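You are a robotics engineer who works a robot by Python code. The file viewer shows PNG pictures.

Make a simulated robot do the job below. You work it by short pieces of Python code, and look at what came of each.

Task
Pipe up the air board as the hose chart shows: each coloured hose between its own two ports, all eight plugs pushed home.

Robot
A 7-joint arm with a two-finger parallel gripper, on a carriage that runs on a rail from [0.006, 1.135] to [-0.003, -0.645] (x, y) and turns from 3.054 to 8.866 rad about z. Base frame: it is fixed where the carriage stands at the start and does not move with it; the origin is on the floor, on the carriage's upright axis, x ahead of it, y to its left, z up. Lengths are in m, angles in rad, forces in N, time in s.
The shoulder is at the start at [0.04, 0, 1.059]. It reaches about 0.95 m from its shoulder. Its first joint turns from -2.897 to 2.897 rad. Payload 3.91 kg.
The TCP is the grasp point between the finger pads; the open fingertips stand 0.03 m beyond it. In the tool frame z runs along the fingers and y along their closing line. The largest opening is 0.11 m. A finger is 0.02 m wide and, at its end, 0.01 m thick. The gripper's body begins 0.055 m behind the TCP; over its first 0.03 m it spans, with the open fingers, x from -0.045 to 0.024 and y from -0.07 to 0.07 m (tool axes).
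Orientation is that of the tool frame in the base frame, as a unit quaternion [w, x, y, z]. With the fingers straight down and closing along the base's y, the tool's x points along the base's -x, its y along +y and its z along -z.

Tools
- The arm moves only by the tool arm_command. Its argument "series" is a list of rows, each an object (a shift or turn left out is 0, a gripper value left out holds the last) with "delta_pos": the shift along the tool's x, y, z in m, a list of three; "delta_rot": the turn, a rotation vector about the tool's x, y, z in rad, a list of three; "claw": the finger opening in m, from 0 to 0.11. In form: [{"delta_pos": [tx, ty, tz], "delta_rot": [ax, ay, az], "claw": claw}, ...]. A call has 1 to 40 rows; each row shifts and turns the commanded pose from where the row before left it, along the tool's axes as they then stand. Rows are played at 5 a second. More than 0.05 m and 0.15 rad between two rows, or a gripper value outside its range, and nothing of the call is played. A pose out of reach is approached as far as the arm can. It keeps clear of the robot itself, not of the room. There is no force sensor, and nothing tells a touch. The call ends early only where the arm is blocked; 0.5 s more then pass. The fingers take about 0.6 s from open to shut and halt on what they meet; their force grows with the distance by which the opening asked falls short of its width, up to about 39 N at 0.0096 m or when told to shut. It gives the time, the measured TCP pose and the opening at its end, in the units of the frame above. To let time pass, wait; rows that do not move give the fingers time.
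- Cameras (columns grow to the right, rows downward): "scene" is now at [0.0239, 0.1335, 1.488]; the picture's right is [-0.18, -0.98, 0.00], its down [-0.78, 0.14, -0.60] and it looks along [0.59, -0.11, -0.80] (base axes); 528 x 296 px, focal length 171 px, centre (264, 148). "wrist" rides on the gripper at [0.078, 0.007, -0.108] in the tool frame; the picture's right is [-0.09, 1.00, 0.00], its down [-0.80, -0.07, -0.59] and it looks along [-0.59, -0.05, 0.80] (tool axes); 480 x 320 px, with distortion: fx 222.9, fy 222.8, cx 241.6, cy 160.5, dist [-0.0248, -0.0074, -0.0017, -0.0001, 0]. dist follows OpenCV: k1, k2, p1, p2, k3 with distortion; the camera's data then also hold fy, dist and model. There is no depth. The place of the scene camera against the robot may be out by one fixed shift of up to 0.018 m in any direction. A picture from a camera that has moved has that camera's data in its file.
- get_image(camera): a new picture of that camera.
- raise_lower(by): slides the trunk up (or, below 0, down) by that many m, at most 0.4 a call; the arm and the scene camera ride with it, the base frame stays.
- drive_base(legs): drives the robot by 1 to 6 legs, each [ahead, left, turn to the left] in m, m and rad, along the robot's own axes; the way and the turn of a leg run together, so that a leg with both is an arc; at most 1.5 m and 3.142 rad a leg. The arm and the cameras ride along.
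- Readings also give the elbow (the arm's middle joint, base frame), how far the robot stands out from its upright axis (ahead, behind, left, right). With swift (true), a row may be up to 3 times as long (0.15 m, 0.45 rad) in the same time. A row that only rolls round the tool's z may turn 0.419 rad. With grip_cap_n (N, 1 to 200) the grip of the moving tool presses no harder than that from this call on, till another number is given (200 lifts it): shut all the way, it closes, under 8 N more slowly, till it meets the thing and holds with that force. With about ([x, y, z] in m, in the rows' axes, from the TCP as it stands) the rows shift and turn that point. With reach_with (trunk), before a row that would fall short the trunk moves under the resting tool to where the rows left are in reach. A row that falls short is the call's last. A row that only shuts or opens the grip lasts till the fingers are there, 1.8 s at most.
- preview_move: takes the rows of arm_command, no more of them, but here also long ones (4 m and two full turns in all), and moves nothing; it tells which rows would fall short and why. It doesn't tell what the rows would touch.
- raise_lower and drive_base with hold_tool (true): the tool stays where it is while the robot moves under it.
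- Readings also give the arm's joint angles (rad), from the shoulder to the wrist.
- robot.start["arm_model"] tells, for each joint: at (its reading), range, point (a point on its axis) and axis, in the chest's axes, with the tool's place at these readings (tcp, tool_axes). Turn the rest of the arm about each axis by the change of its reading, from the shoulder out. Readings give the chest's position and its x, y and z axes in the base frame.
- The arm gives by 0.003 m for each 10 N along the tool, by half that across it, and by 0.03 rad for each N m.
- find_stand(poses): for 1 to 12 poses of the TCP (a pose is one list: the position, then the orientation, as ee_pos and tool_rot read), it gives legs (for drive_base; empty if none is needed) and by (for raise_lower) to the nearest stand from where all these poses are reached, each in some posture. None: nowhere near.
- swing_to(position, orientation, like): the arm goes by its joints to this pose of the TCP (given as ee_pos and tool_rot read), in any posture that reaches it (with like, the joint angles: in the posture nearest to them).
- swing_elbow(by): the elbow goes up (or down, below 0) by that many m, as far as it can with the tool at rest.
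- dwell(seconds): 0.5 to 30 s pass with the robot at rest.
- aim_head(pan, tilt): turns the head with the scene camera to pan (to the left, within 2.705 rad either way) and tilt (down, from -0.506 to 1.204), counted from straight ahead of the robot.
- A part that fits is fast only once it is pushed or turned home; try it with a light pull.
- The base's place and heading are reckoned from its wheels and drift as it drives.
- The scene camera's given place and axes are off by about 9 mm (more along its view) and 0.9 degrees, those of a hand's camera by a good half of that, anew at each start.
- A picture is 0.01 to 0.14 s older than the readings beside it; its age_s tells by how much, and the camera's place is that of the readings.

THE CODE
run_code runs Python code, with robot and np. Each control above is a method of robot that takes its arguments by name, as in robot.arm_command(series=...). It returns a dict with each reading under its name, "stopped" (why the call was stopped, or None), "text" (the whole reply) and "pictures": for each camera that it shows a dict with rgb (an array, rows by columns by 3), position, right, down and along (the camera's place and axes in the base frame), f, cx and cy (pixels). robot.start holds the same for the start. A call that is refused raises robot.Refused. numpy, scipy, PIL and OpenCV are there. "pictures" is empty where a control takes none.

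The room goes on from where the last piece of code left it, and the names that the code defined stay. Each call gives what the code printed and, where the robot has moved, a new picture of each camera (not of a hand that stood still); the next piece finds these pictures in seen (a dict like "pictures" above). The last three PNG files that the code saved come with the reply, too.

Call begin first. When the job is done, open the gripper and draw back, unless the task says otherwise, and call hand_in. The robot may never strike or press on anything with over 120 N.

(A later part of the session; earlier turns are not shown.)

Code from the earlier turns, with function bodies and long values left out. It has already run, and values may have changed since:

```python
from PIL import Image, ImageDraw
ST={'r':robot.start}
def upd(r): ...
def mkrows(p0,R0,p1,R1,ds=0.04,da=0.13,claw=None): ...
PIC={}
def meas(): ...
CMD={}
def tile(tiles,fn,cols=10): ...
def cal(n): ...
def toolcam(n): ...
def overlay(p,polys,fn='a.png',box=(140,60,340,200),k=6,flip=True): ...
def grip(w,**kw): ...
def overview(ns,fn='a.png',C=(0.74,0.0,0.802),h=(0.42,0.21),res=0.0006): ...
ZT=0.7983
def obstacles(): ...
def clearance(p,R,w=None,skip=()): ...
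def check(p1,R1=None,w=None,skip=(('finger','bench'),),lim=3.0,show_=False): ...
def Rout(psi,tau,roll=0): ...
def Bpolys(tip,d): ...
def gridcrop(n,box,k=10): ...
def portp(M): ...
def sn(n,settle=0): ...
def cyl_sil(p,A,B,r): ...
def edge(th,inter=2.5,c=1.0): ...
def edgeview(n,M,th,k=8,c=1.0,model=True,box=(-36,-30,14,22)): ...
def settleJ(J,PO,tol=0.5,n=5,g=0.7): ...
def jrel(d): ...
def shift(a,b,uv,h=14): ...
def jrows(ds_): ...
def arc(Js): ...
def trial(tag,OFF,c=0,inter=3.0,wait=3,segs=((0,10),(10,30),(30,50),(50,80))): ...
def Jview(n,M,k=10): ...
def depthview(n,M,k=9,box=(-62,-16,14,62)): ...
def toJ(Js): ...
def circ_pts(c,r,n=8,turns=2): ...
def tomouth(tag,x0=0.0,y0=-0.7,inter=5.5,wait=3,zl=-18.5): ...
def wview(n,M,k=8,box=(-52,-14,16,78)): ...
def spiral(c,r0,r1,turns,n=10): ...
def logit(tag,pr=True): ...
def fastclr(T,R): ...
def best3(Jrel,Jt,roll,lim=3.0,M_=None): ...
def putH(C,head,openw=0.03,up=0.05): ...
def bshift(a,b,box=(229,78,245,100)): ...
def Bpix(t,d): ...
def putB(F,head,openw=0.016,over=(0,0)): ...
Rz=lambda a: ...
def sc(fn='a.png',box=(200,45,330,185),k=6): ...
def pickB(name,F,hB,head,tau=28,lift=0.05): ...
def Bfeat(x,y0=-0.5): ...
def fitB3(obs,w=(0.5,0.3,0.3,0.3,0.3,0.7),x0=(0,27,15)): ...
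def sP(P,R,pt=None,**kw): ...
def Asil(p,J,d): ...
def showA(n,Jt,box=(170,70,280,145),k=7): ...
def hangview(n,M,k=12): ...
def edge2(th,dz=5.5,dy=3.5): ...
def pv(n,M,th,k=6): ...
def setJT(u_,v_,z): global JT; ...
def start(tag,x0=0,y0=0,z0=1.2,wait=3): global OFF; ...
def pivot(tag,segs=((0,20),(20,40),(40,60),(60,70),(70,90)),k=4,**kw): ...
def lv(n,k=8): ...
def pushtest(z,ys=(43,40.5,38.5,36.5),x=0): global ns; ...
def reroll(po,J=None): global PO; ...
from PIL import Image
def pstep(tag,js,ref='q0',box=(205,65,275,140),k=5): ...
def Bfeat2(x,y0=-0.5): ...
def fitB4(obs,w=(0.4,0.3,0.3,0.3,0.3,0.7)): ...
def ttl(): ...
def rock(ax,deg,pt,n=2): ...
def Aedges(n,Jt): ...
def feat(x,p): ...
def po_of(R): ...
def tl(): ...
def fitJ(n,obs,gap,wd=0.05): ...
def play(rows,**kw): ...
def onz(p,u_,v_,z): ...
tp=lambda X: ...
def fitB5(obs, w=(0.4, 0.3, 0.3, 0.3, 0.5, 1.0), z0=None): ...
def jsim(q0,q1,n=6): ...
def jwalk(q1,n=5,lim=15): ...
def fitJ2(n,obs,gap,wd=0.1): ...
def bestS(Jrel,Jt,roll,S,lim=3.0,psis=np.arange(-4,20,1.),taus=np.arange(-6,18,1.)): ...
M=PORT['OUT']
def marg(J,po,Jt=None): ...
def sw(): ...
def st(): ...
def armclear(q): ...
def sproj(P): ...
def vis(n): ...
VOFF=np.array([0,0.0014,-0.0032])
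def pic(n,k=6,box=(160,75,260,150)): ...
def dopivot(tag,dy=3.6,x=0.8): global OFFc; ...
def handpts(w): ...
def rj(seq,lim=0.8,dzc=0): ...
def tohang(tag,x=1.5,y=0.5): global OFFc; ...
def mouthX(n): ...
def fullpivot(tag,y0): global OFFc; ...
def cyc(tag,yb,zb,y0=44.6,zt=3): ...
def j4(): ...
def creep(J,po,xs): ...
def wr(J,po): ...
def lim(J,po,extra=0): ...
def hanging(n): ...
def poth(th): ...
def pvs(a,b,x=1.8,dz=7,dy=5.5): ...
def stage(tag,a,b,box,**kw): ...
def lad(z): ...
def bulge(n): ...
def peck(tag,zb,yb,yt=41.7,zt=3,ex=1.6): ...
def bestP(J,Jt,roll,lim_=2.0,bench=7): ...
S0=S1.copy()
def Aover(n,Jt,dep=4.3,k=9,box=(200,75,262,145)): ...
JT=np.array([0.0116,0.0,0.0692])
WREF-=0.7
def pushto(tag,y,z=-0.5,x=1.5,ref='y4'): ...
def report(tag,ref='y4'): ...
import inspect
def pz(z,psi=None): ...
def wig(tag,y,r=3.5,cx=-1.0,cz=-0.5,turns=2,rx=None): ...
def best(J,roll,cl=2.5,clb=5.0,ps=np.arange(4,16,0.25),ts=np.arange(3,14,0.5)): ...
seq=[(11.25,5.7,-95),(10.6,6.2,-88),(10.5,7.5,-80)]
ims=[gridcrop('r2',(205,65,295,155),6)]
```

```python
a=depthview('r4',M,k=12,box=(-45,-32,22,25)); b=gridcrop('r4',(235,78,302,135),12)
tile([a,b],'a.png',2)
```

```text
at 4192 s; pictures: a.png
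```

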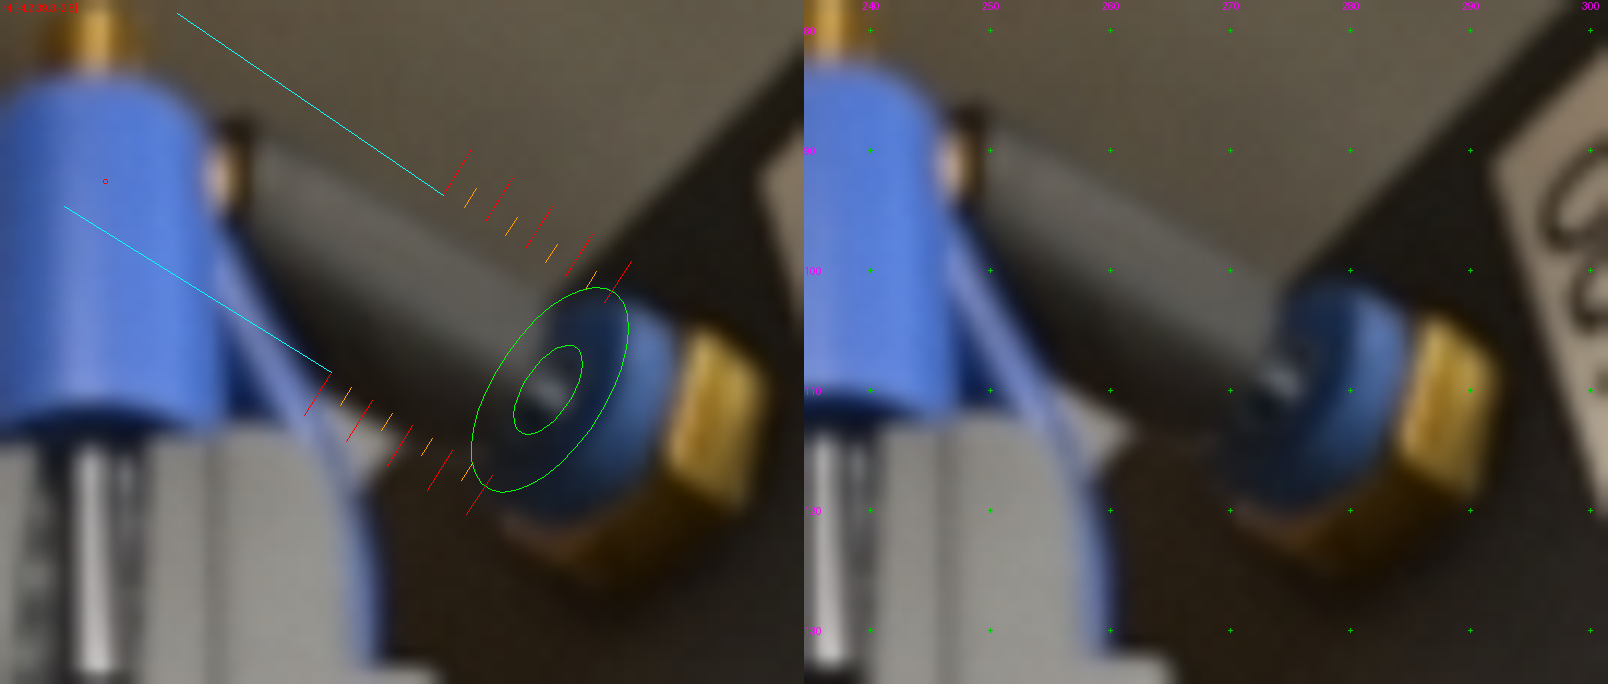

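```python
def Aov2(n,dep,tx,tz,Mv=None,k=10,box=(232,76,296,130)):
    p=cal(n); Mv=M if Mv is None else Mv
    d=-np.array([np.tan(np.radians(tx)),1,np.tan(np.radians(tz))]); d/=np.linalg.norm(d)
    J=Mv+d*(dep-50.5)/1000
    im=overlay(p,Asil(p,J,d)+portp(Mv)[1:2],None,box=box,k=k,flip=False); ImageDraw.Draw(im).text((2,2),'%s dep %s tx %s tz %s'%(n,dep,tx,tz),fill=(255,0,0)); return im
tile([Aov2('r4',d_,-5,tz) for d_,tz in ((9,-4),(11,-4),(13,-4),(11,-7))],'a.png',2)
```

```text
at 4192 s; pictures: a.png
```

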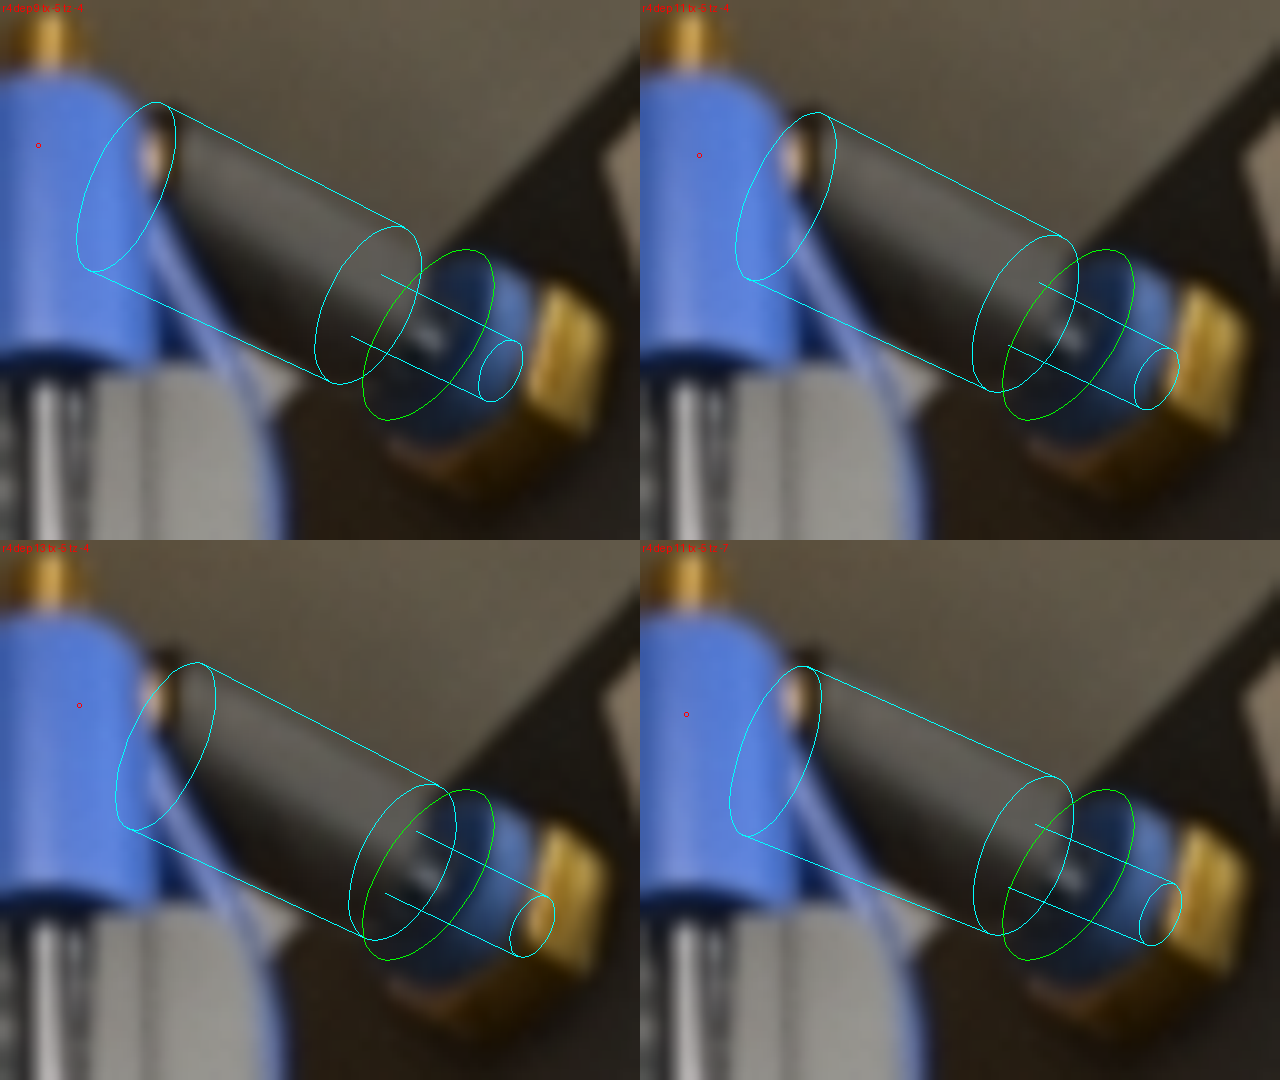

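```python
import types
fs=[(v.__code__.co_filename,k) for k,v in list(globals().items()) if isinstance(v,types.FunctionType) and v.__code__.co_filename.startswith('code')]
fs.sort(key=lambda x:int(x[0][4:]))
print(' '.join('%s:%s'%(a[4:],b) for a,b in fs))
import linecache
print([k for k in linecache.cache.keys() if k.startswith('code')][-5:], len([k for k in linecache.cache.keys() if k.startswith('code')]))
```

```text
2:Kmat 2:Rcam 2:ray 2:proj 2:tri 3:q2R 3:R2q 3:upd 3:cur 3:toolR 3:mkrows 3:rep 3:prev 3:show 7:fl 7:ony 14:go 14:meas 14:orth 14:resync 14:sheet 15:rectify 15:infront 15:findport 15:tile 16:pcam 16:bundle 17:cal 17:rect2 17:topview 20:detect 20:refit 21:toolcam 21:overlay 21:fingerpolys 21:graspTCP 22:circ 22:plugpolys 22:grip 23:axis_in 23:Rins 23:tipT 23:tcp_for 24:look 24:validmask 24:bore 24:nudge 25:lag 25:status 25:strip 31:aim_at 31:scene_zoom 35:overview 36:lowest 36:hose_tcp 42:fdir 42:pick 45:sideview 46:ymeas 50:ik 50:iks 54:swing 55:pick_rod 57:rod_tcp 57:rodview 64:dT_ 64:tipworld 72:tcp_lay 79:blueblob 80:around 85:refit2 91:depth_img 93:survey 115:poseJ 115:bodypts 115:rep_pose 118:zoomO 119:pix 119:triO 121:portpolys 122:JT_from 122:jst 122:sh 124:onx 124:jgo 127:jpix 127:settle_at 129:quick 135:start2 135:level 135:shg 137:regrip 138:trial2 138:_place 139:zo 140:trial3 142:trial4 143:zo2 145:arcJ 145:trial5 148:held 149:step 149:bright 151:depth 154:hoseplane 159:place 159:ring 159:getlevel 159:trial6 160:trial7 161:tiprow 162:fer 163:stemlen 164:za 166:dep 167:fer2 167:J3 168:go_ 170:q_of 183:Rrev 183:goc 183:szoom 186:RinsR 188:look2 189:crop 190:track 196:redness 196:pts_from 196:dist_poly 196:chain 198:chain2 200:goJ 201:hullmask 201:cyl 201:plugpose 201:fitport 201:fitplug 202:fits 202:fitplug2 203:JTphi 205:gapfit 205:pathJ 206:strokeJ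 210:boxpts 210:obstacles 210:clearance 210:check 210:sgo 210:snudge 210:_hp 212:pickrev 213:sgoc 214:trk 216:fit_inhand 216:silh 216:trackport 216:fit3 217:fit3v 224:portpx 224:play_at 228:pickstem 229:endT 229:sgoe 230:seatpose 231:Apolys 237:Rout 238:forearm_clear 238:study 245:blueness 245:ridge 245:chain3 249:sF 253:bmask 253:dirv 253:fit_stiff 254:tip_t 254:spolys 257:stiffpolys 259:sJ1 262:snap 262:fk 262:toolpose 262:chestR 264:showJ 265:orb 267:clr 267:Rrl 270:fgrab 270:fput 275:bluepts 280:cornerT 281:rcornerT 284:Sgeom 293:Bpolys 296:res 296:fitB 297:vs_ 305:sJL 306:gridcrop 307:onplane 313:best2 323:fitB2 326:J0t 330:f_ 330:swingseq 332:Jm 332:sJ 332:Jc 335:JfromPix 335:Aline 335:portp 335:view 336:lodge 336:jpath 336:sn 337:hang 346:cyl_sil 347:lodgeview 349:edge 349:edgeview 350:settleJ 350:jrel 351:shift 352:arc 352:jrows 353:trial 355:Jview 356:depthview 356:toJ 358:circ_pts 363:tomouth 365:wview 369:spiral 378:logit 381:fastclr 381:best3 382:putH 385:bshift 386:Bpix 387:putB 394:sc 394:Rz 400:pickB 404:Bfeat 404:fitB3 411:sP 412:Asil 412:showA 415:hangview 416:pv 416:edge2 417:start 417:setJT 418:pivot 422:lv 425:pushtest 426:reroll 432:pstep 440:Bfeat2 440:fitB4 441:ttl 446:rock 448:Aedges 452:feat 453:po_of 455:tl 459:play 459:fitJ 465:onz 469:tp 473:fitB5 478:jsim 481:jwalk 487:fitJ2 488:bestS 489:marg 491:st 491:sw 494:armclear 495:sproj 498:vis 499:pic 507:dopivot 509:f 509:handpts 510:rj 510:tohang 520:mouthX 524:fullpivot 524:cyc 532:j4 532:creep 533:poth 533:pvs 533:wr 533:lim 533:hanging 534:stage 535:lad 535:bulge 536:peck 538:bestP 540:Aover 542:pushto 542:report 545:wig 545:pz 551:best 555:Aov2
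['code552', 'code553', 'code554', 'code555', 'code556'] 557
at 4192 s; pictures: none, as the robot has not moved
```

```python
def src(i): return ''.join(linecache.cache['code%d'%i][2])
idx=[i for i in range(1,557) if 'code%d'%i in linecache.cache and 'FRONT' in src(i)]
print(idx)
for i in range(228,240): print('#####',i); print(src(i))
```

```text
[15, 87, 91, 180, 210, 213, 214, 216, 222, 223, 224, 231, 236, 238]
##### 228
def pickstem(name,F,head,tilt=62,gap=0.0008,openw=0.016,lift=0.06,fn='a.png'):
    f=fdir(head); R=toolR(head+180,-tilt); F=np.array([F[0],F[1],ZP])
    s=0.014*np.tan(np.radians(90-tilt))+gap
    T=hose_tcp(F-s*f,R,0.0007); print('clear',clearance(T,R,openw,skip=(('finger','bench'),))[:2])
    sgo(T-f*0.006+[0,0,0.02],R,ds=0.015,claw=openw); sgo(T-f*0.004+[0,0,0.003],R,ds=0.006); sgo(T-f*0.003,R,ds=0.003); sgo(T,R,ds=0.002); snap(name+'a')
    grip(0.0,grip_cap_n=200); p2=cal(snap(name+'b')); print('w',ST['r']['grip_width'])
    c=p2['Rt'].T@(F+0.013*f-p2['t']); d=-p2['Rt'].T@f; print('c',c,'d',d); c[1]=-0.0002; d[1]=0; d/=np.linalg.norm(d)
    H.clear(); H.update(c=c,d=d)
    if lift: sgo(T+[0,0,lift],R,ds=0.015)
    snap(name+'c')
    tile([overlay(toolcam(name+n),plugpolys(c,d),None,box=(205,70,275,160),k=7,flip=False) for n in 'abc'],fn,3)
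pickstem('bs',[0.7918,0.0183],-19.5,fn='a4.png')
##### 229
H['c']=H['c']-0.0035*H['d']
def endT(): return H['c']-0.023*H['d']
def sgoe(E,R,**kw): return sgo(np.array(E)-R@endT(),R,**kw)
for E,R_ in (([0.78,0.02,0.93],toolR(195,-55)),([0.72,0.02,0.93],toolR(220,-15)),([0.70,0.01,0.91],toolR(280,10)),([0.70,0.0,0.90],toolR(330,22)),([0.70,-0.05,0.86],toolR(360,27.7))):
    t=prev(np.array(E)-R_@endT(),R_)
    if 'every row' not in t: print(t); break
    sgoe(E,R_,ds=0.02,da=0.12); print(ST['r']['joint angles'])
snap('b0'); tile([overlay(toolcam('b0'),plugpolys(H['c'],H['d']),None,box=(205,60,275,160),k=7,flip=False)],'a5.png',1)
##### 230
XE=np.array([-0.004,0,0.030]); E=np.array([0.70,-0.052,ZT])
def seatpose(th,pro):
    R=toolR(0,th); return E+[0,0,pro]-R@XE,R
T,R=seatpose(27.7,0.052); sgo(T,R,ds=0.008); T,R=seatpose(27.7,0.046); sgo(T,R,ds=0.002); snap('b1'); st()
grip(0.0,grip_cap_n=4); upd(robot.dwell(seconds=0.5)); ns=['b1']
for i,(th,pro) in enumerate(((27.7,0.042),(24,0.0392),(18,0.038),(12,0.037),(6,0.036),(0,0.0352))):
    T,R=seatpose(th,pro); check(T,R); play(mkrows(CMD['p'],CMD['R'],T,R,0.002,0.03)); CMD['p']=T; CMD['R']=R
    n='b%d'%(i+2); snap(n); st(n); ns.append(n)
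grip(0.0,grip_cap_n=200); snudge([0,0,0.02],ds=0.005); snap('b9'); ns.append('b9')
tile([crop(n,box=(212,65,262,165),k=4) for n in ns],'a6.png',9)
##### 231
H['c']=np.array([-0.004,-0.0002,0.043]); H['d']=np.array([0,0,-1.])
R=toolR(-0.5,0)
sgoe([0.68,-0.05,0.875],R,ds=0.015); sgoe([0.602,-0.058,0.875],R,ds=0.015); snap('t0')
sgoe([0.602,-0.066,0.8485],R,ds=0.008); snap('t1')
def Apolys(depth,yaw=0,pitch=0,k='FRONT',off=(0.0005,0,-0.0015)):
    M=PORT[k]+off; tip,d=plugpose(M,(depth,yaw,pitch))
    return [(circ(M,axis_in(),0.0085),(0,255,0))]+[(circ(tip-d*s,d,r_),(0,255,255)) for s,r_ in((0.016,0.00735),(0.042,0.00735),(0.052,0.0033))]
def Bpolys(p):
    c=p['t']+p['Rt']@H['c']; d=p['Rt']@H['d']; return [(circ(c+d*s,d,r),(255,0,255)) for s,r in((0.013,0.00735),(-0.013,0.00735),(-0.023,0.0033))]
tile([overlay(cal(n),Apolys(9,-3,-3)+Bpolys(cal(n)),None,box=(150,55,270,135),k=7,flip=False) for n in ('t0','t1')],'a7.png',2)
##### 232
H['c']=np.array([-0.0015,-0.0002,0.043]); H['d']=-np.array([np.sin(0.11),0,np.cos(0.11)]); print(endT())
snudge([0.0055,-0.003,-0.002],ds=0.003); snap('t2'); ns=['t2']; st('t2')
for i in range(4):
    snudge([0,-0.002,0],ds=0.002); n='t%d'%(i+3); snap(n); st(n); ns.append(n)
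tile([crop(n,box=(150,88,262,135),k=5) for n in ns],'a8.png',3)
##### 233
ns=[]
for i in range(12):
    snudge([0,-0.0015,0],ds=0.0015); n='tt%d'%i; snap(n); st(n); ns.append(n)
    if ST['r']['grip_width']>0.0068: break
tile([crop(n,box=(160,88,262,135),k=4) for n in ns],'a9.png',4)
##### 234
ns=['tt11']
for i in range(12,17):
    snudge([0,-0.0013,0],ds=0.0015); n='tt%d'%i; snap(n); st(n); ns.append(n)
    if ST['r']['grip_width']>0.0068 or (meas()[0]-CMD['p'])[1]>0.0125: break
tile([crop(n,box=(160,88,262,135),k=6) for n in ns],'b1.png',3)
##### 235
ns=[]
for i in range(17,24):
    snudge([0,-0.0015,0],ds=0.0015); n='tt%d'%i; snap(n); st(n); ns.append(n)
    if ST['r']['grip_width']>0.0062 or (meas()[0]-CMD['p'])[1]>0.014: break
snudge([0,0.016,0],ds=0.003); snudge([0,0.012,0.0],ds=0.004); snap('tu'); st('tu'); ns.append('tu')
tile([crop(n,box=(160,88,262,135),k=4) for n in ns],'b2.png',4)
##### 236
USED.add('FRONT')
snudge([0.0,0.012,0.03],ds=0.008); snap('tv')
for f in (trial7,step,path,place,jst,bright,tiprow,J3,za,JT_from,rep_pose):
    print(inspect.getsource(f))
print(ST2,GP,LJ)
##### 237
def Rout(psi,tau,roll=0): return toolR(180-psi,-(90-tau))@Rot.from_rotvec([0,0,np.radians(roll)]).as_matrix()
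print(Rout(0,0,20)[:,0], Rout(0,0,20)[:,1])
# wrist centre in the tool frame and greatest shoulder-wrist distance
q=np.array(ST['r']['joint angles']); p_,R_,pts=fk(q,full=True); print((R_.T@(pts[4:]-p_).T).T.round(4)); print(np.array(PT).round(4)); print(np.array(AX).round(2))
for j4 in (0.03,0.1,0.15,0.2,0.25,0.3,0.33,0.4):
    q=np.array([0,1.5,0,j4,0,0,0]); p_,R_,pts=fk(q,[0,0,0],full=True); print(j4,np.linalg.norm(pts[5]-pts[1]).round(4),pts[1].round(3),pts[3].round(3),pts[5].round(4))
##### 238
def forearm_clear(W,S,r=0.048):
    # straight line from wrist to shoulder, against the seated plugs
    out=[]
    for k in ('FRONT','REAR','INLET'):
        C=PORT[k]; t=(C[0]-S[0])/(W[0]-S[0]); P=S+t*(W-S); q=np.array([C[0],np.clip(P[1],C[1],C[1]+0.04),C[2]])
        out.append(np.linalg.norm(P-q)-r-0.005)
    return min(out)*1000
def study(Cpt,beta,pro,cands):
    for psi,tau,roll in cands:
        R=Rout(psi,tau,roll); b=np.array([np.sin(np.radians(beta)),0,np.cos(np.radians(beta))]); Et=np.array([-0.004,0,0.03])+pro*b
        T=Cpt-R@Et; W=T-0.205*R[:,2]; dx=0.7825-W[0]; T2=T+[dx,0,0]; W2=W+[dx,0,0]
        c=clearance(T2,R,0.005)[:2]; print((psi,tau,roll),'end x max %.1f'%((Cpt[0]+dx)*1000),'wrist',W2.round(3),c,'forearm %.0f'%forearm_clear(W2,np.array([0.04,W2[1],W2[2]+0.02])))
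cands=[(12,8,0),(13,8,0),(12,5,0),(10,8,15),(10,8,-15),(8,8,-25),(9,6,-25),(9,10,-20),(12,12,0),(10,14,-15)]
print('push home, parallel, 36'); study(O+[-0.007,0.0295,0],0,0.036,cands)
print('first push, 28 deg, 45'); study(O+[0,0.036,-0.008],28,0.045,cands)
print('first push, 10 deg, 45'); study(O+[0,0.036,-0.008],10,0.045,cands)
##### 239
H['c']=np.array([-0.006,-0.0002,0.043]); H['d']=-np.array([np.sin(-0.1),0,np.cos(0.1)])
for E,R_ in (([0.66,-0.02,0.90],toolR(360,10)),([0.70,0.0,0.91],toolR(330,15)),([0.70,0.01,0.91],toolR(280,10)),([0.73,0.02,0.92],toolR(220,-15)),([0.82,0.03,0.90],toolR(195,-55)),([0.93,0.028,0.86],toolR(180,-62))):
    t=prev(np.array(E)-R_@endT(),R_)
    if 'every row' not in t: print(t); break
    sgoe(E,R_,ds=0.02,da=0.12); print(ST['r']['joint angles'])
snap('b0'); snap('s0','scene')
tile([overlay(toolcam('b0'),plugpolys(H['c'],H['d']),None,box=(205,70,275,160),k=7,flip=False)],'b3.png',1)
at 4192 s; pictures: none, as the robot has not moved
```

```python
HPall=np.concatenate(list(handpts(0.005).values())); OBl=[(np.array(lo),np.array(hi)) for k,(lo,hi) in obstacles().items()]
def bestE(Erel,Et,roll,cl=2.0,ps=np.arange(2,26,0.5),ts=np.arange(0,22,0.5),S=None,wref=742.4):
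    S=S0 if S is None else S
    Et=np.array(Et)/1000; cand=[]
    for psi in ps:
        for tau in ts:
            R=Rout(psi,tau,roll); W=M+np.array(Erel)/1000-R@(Et+[0,0,0.205])
            cand.append((1000*np.linalg.norm(W-S)-wref,psi,tau))
    for v,psi,tau in sorted(cand):
        R=Rout(psi,tau,roll); T=M+np.array(Erel)/1000-R@Et
        if fastclr(T,R)>=cl: return (float(psi),float(tau),roll),'xmax %.1f'%(Erel[0]-v),clearance(T,R,0.005)[:2]
for Et in ((21,0,65),(0,0,68),(-10,0,67)):
    print(Et)
    for roll in (20,0,-15,-30,-45,-60):
        print('  ',bestE((-6,30.5,0),Et,roll,ps=np.arange(2,26,1.),ts=np.arange(0,22,1.)))
```

```text
(21, 0, 65)
   ((13.0, 13.0, 20), 'xmax -11.5', [(2.1, 'body', 'cSUPPLY'), (10.7, 'body', 'bench')])
   ((15.0, 8.0, 0), 'xmax -10.7', [(3.5, 'body', 'cSUPPLY'), (3.8, 'body', 'bench')])
   ((18.0, 10.0, -15), 'xmax -13.5', [(3.6, 'body', 'cSUPPLY'), (4.1, 'body', 'bench')])
   ((17.0, 12.0, -30), 'xmax -11.4', [(2.6, 'body', 'cSUPPLY'), (9.3, 'body', 'bench')])
   ((17.0, 11.0, -45), 'xmax -10.1', [(3.4, 'body', 'cSUPPLY'), (3.8, 'body', 'bench')])
   ((18.0, 11.0, -60), 'xmax -10.9', [(2.3, 'body', 'cSUPPLY'), (3.9, 'body', 'bench')])
(0, 0, 68)
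   ((14.0, 9.0, 20), 'xmax -8.8', [(2.2, 'body', 'cSUPPLY'), (11.4, 'body', 'cGRIP')])
   ((14.0, 8.0, 0), 'xmax -8.3', [(2.0, 'body', 'cSUPPLY'), (9.9, 'body', 'cGRIP')])
   ((12.0, 10.0, -15), 'xmax -7.2', [(2.9, 'body', 'cSUPPLY'), (9.0, 'body', 'valve')])
   ((10.0, 8.0, -30), 'xmax -4.2', [(2.7, 'body', 'cSUPPLY'), (4.0, 'body', 'valve')])
   ((11.0, 4.0, -45), 'xmax -4.1', [(3.2, 'body', 'bench'), (3.5, 'body', 'cSUPPLY')])
   ((9.0, 8.0, -60), 'xmax -3.5', [(2.4, 'body', 'cSUPPLY'), (7.9, 'body', 'bench')])
(-10, 0, 67)
   ((15.0, 5.0, 20), 'xmax -9.0', [(2.1, 'body', 'cSUPPLY'), (10.0, 'body', 'cGRIP')])
   ((9.0, 12.0, 0), 'xmax -9.3', [(2.7, 'body', 'cSUPPLY'), (5.6, 'body', 'valve')])
   ((8.0, 9.0, -15), 'xmax -5.9', [(2.0, 'body', 'valve'), (2.8, 'body', 'cSUPPLY')])
   ((7.0, 5.0, -30), 'xmax -3.2', [(2.2, 'body', 'valve'), (4.1, 'body', 'cSUPPLY')])
   ((8.0, 2.0, -45), 'xmax -3.6', [(3.4, 'body', 'cSUPPLY'), (5.8, 'body', 'bench')])
   ((5.0, 7.0, -60), 'xmax -3.1', [(2.0, 'body', 'cSUPPLY'), (8.1, 'body', 'cGRIP')])
at 4192 s; pictures: none, as the robot has not moved
```

```python
BX=(205,65,305,165)
grip(0.0,grip_cap_n=1.5); upd(robot.dwell(seconds=0.6)); sn('u0'); print(ST['r']['grip_width'])
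ims=[gridcrop('u0',BX,5)]
for i,(x,z) in enumerate(((-7,0),(-12,1))):
    rj([((x,38,z),(10.7,8.5,-42))]); sn('u%d'%(i+1)); st(); print(ST['r']['grip_width']); ims.append(gridcrop('u%d'%(i+1),BX,5))
tile(ims,'a.png',3)
```

```text
0.0057
J [-8.7 38.8 -2.1] cmd [-7.3 39.5 -1.5] po [ 10.3   8.7 -41.9] q [ 0.06  1.39  0.27  0.5   0.78 -0.29  1.41] sw 735.6 [-0.0014 -0.045   0.9195]
0.0057
J [-11.8  39.7   0.2] cmd [-12.3  39.5  -0.5] po [ 10.6   8.6 -42. ] q [ 0.07  1.36  0.28  0.55  0.73 -0.31  1.46] sw 732.6 [-0.0012 -0.0449  0.9195]
0.0057
at 4194 s; pictures: scene, wrist, a.png
```

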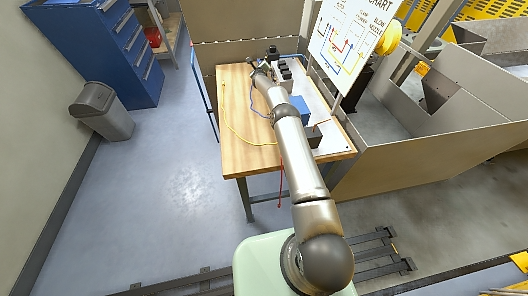

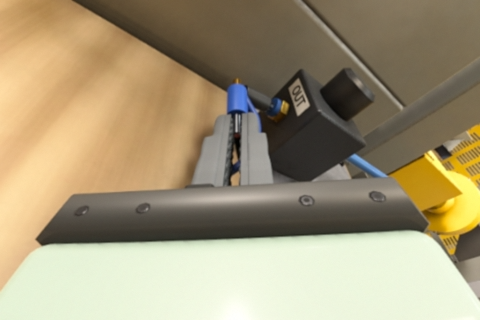

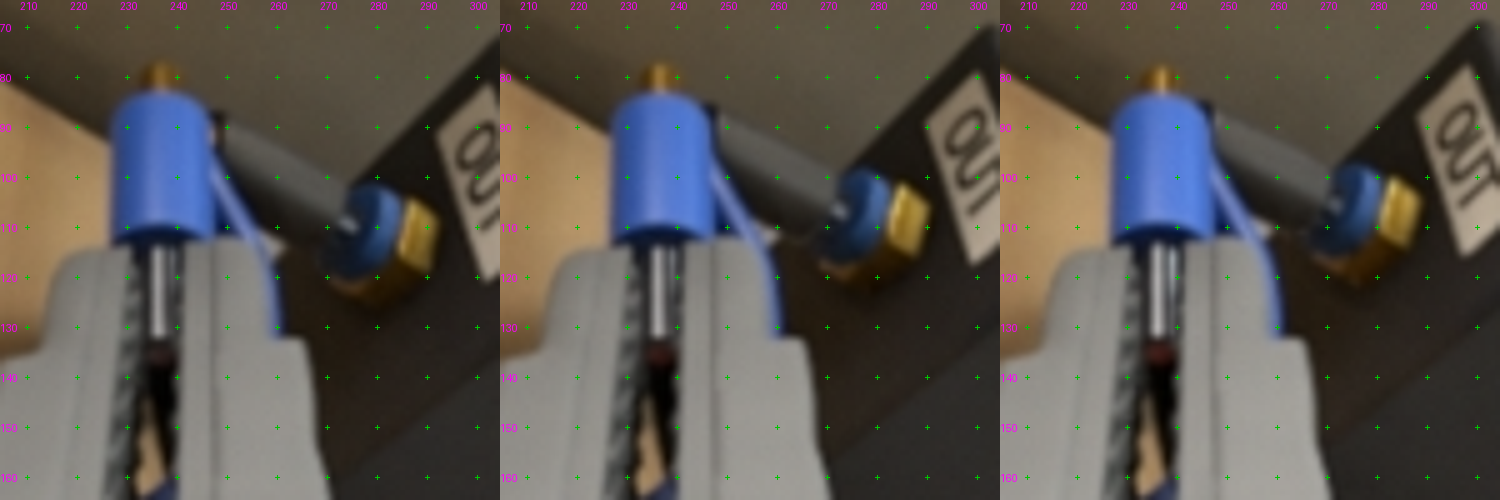

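```python
ims=[]
for i,(x,z) in enumerate(((-22,3),(-34,6),(-50,12))):
    rj([((x,38,z),(10.7,8.5,-42))]); sn('u%d'%(i+3)); st(); print(ST['r']['grip_width']); ims.append(gridcrop('u%d'%(i+3),(200,55,300,165),5))
tile(ims,'a.png',3)
```

```text
J [-20.5  39.5   1.3] cmd [-22.3  39.5   1.5] po [ 10.4   8.3 -42.1] q [ 0.09  1.31  0.3   0.67  0.6  -0.36  1.57] sw 723.6 [-0.0014 -0.044   0.9183]
0.0057
J [-34.8  39.8   4. ] cmd [-34.3  39.5   4.5] po [ 10.6   8.4 -41.9] q [ 0.12  1.24  0.33  0.81  0.52 -0.43  1.64] sw 709.7 [-0.0017 -0.0441  0.9183]
0.0056
J [-51.6  40.    8.9] cmd [-50.3  39.5  10.5] po [ 10.6   8.4 -42. ] q [ 0.15  1.18  0.36  0.95  0.46 -0.49  1.69] sw 692.9 [-0.0017 -0.044   0.9183]
0.006
at 4197 s; pictures: scene, wrist, a.png
```

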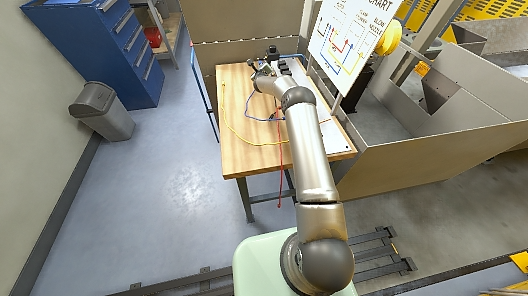

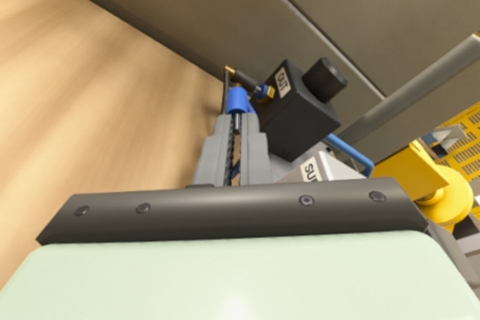

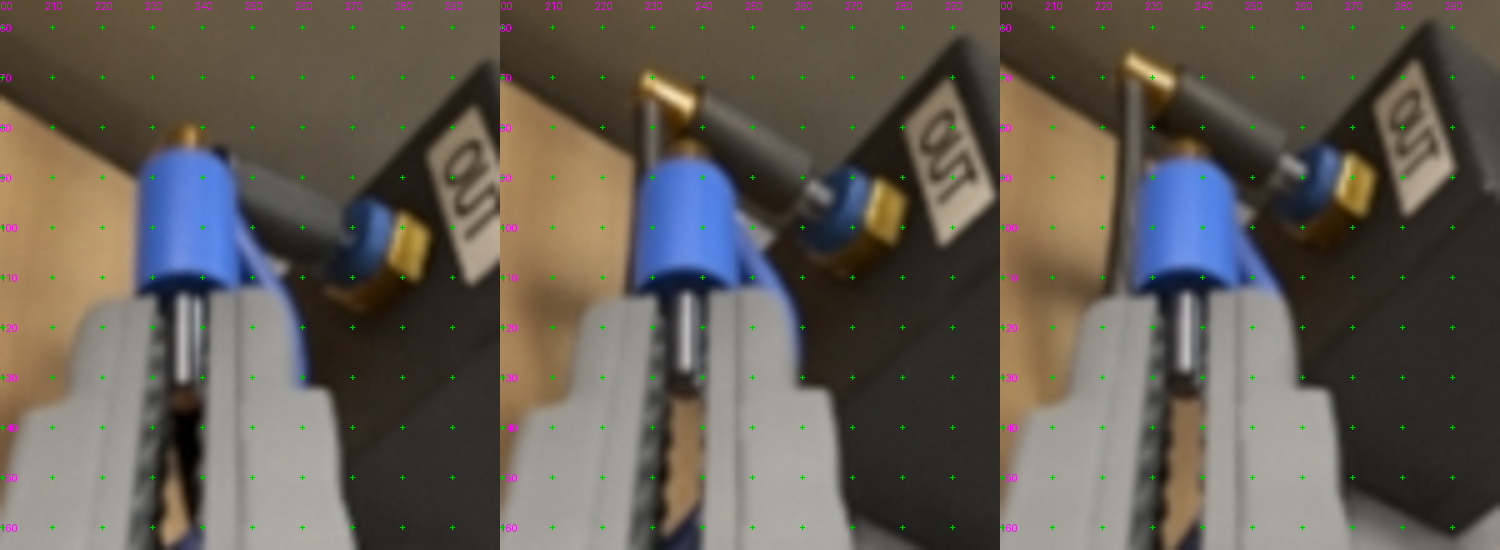

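```python
grip(0.0,grip_cap_n=200); sn('u6'); print(ST['r']['grip_width'])
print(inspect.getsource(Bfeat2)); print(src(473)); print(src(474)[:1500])
a=gridcrop('u6',(215,72,265,142),12); a.save('a.png')
tile([Aov2('u6',d_,-5,tz,box=(218,58,282,112)) for d_,tz in ((8,-4),(10,-4))],'b.png',2)
```

```text
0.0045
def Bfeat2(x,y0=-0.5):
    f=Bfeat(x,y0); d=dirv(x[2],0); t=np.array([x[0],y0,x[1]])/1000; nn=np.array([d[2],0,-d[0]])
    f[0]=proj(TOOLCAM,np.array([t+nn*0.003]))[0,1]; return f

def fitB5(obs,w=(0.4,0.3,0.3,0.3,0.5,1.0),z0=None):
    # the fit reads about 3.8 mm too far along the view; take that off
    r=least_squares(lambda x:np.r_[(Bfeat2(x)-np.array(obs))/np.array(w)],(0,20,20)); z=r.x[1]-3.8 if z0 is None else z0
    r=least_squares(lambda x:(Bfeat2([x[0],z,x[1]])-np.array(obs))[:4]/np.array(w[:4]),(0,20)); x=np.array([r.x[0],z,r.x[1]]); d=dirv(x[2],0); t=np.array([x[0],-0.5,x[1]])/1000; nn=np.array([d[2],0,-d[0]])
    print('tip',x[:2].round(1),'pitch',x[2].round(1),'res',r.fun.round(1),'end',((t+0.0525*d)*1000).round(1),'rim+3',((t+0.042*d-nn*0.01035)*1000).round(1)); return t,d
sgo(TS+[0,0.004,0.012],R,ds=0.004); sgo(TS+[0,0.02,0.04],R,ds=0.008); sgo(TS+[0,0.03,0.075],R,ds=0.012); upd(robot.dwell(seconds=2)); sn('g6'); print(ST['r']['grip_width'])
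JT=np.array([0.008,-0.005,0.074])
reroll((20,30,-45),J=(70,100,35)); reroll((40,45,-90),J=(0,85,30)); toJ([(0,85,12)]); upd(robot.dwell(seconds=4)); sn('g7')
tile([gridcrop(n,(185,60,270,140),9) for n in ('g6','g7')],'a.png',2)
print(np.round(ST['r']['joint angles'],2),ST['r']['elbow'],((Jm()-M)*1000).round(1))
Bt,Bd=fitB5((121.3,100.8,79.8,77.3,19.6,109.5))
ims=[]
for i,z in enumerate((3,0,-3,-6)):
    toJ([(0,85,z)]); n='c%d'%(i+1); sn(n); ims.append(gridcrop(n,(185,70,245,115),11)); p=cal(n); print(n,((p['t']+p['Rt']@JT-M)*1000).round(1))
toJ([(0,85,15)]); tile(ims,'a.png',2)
at 4198 s; pictures: scene, wrist, a.png, b.png
```

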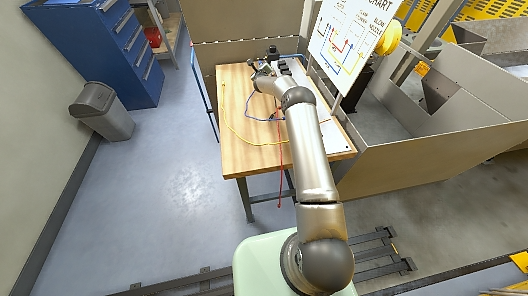

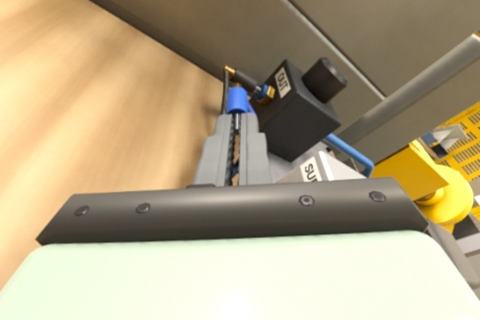

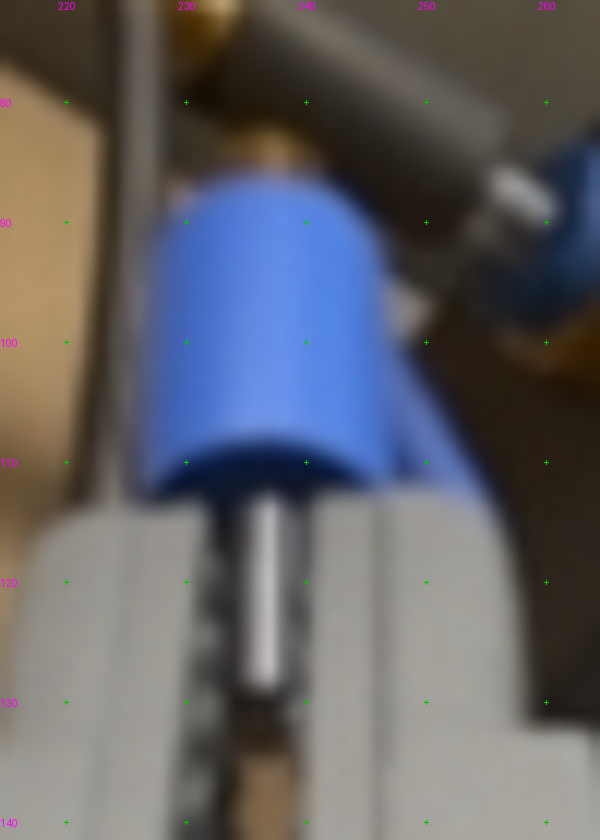

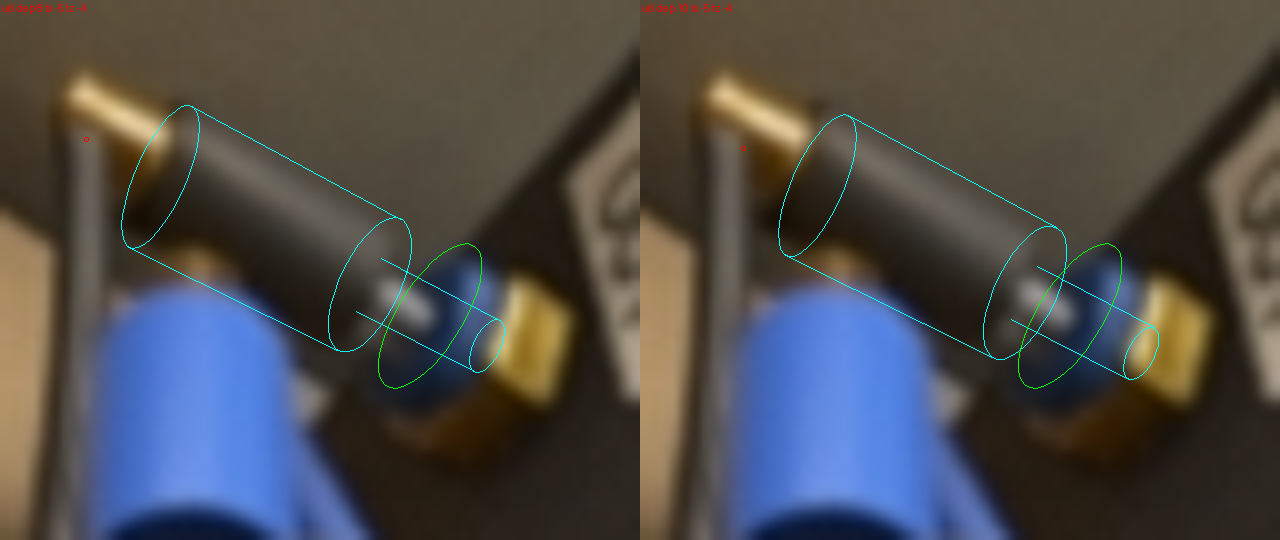

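```python
Bt,Bd=fitB5((129.3,107.3,86.0,82.0,20.3,113.5))
overlay(toolcam('u6'),Bpolys(Bt,Bd),'a.png',box=(215,72,265,142),k=12,flip=False)
for n in ('y17',): 
    gridcrop(n,(215,72,265,142),12).save('b.png')
```

```text
tip [ 2.5 18.2] pitch 15.3 res [-0.8  1.3 -1.8  1. ] end [16.4 -0.5 68.8] rim+3 [ 3.6 -0.5 61.4]
at 4198 s; pictures: a.png, b.png
```

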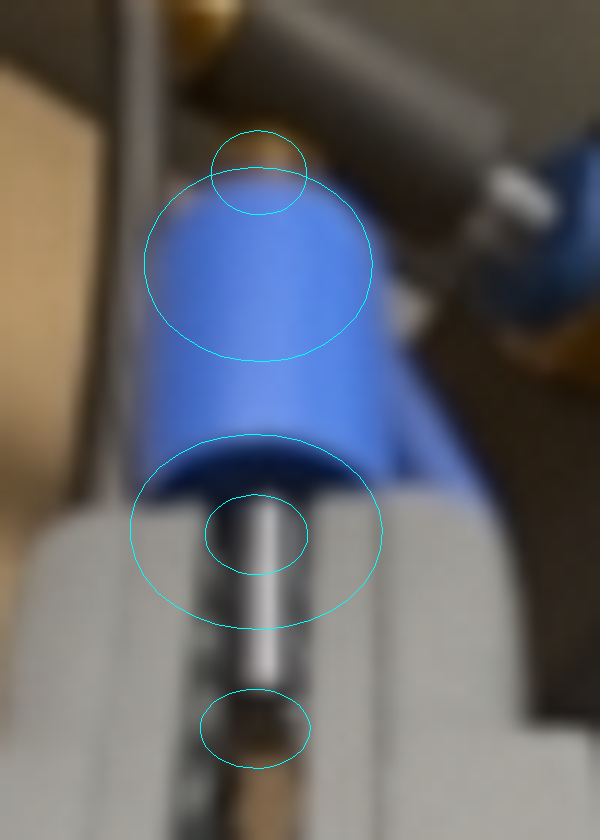

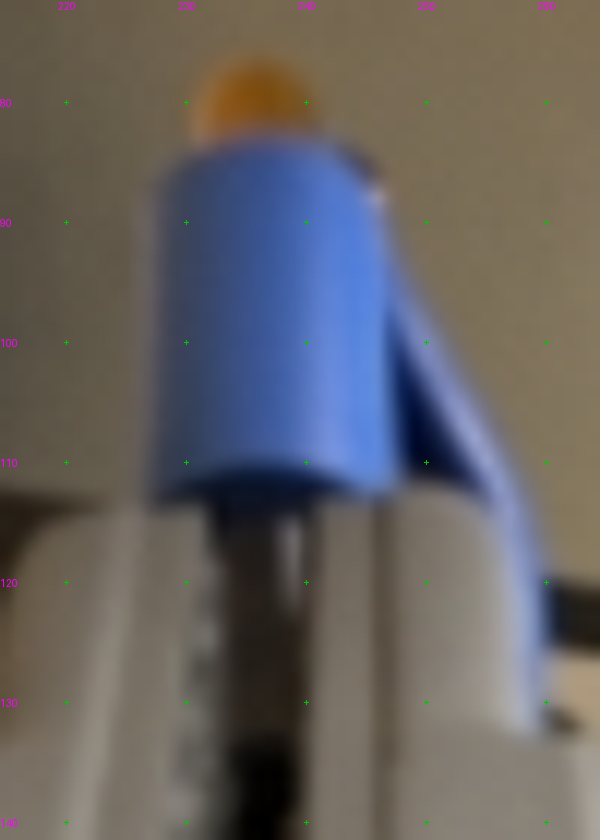

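```python
reroll((11,9,-42),J=(-58,42,30)); reroll((18,16,-20),J=(-70,60,45)); reroll((25,24,0),J=(-90,70,50)); sn('v0'); st(); sc('a.png')
Image.fromarray(PIC['v0']['rgb']).crop((120,0,400,200)).resize((1400,1000),Image.BICUBIC).save('b.png')
```

```text
J [-91.   71.   48.1] cmd [-90.  70.  50.] po [24.8 24.2  0. ] q [ 0.08  1.09  0.55  0.89  1.37 -0.74  1.56] sw 700.8 [-0.0003 -0.0431  0.9263]
at 4202 s; pictures: scene, wrist, a.png, b.png
```

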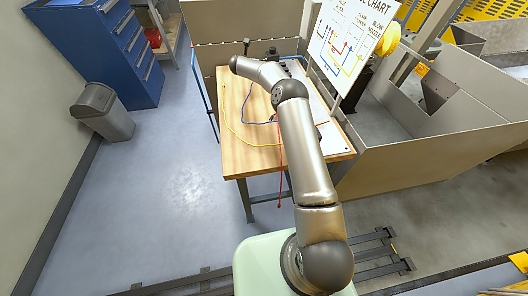

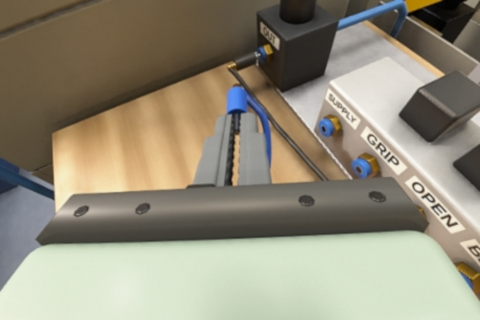

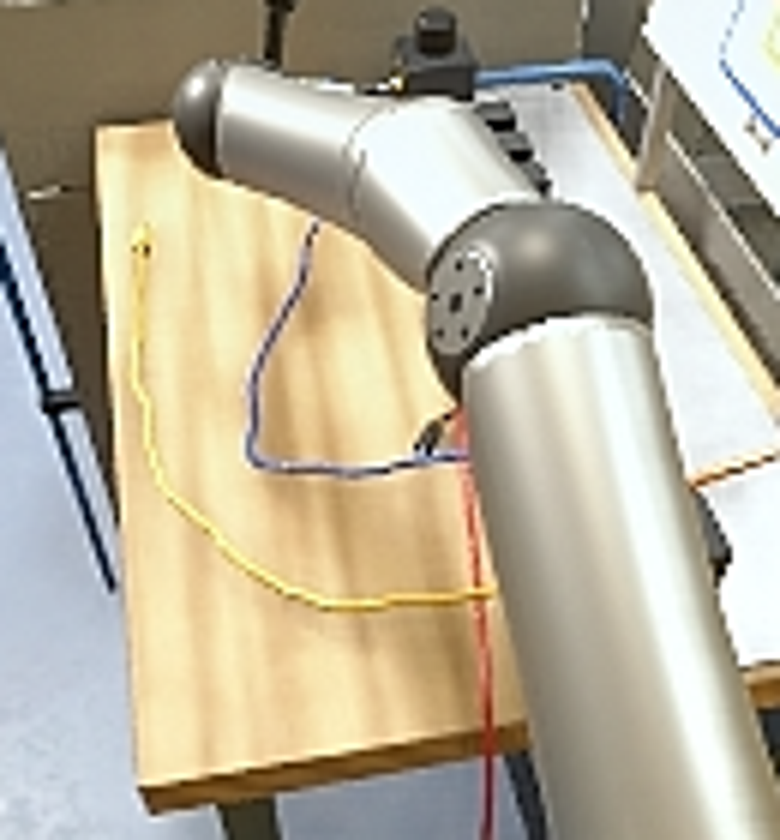

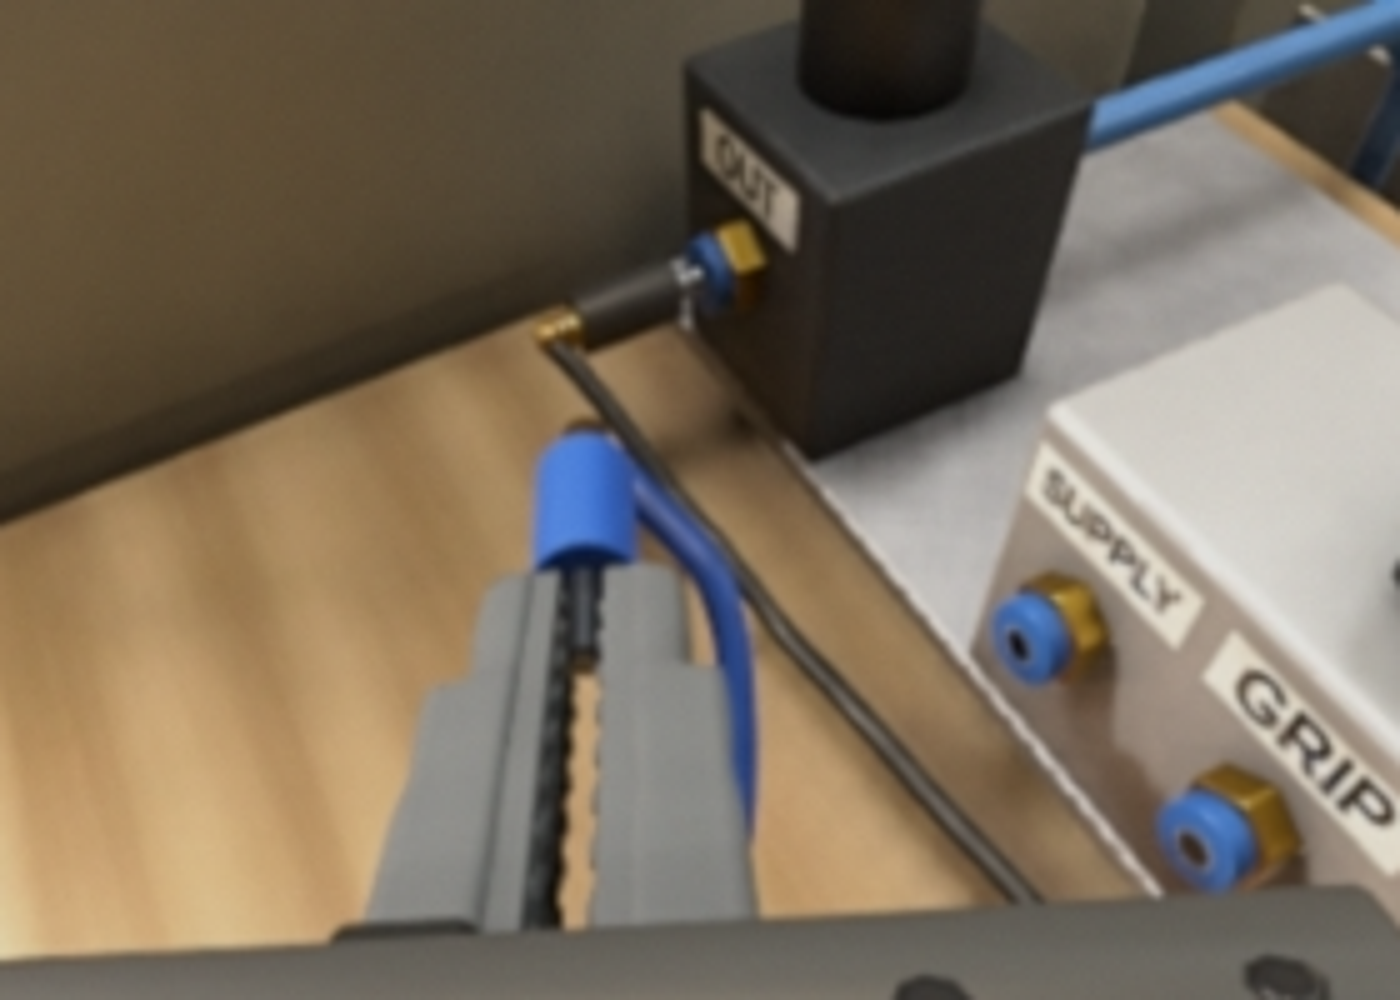

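```python
JT=np.array([0.015,0,0.068])
reroll((25,45,0),J=(-170,90,55)); sn('v1'); st()
reroll((15,70,0),J=(-260,110,45)); sn('v2'); st()
reroll((5,90,0),J=(-320,120,25)); sn('v3'); st()
overview(['v0','v1','v2','v3'],'a.png',C=(0.78,0.0,0.802),h=(0.36,0.18),res=0.0005)
```

```text
J [-171.    93.4   53.7] cmd [-170.   90.   55.] po [25.2 45.1 -0. ] q [ 0.19  0.95  0.77  1.01  1.8  -0.96  1.19] sw 684.0 [-0.0004 -0.043   0.9263]
J [-260.3  110.3   43.4] cmd [-260.  110.   45.] po [14.6 69.9  0.4] q [ 0.34  0.94  1.    1.    2.16 -1.26  0.75] sw 685.8 [-0.0002 -0.043   0.9263]
J [-318.6  121.5   23.8] cmd [-320.  120.   25.] po [-67.1  89.7  72.1] q [ 0.28  1.04  1.05  0.77  2.3  -1.63  0.46] sw 714.5 [-0.0003 -0.0431  0.9264]
at 4207 s; pictures: scene, wrist, a.png
```

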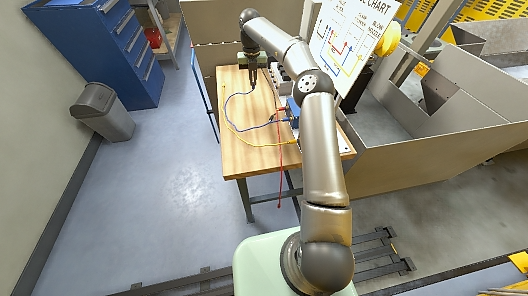

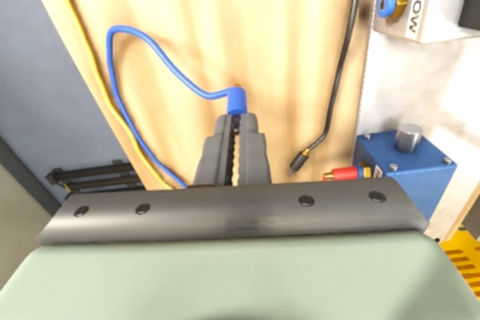

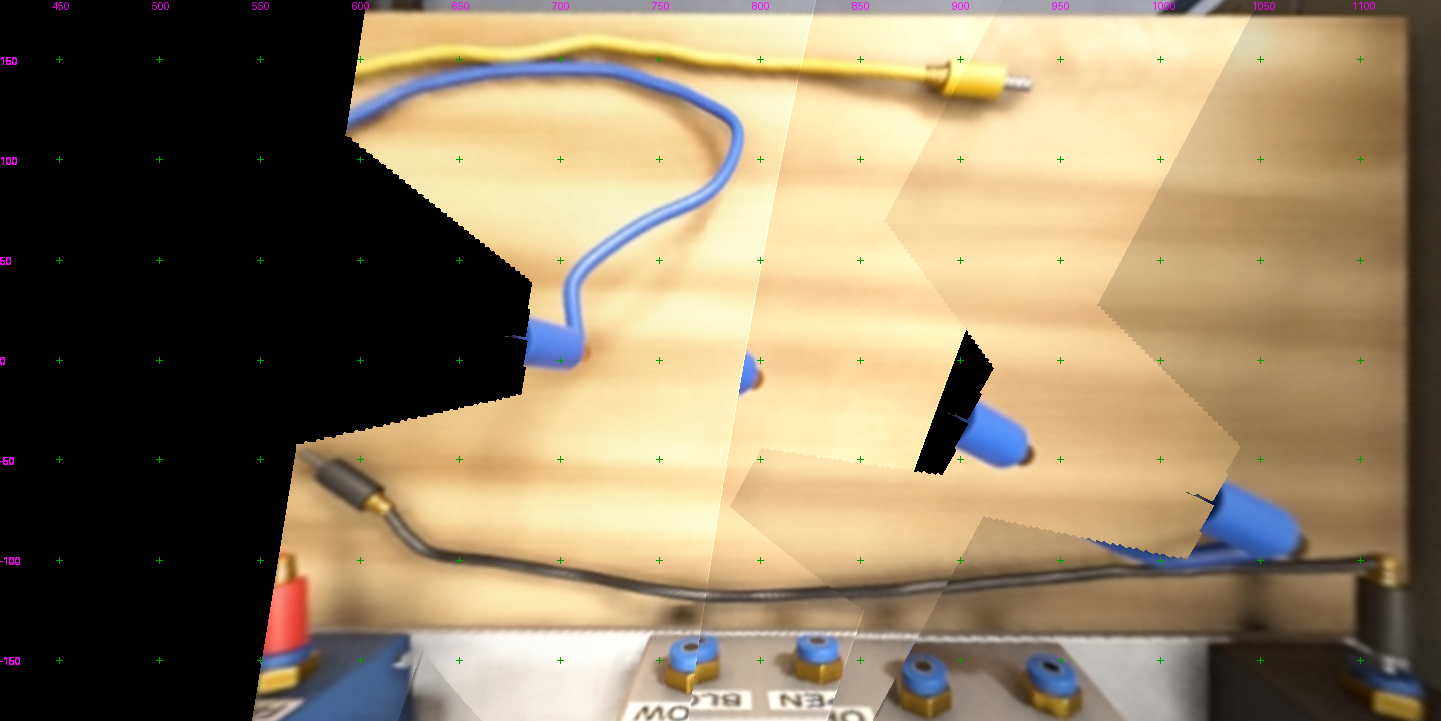

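```python
RV=Rout(5,90,0); EB=np.array([0.735,0.0,ZT])
def seat(pro,ex,ds=0.002):
    T=EB-RV@np.array([ex,0,pro])/1000; check(T,RV); play(mkrows(CMD['p'],CMD['R'],T,RV,ds,0.05)); CMD['p']=T; CMD['R']=RV
BS=(212,72,262,142)
seat(90,15,0.012); seat(76,15,0.004); sn('s0'); ims=[gridcrop('s0',BS,6)]
def sh(n):
    sn(n); p,R=meas(); print(n,'height',round((p[2]-ZT)*1000,1),'cmd',round((CMD['p'][2]-ZT)*1000,1),'w',ST['r']['grip_width'],bshift('s0',n,box=(226,80,248,112)).round(2)); ims.append(gridcrop(n,BS,6))
seat(73,15); sh('s1')
grip(0.0,grip_cap_n=3); upd(robot.dwell(seconds=0.5))
seat(71.5,15); sh('s2')
seat(70,15); sh('s3')
tile(ims,'a.png',4)
```

```text
s1 height 71.0 cmd 73.0 w 0.0045 [ 0.07 -0.04]
s2 height 69.4 cmd 71.5 w 0.0056 [ 0.09 -2.61]
s3 height 68.9 cmd 70.0 w 0.0055 [-0.39 -2.49]
at 4215 s; pictures: scene, wrist, a.png
```

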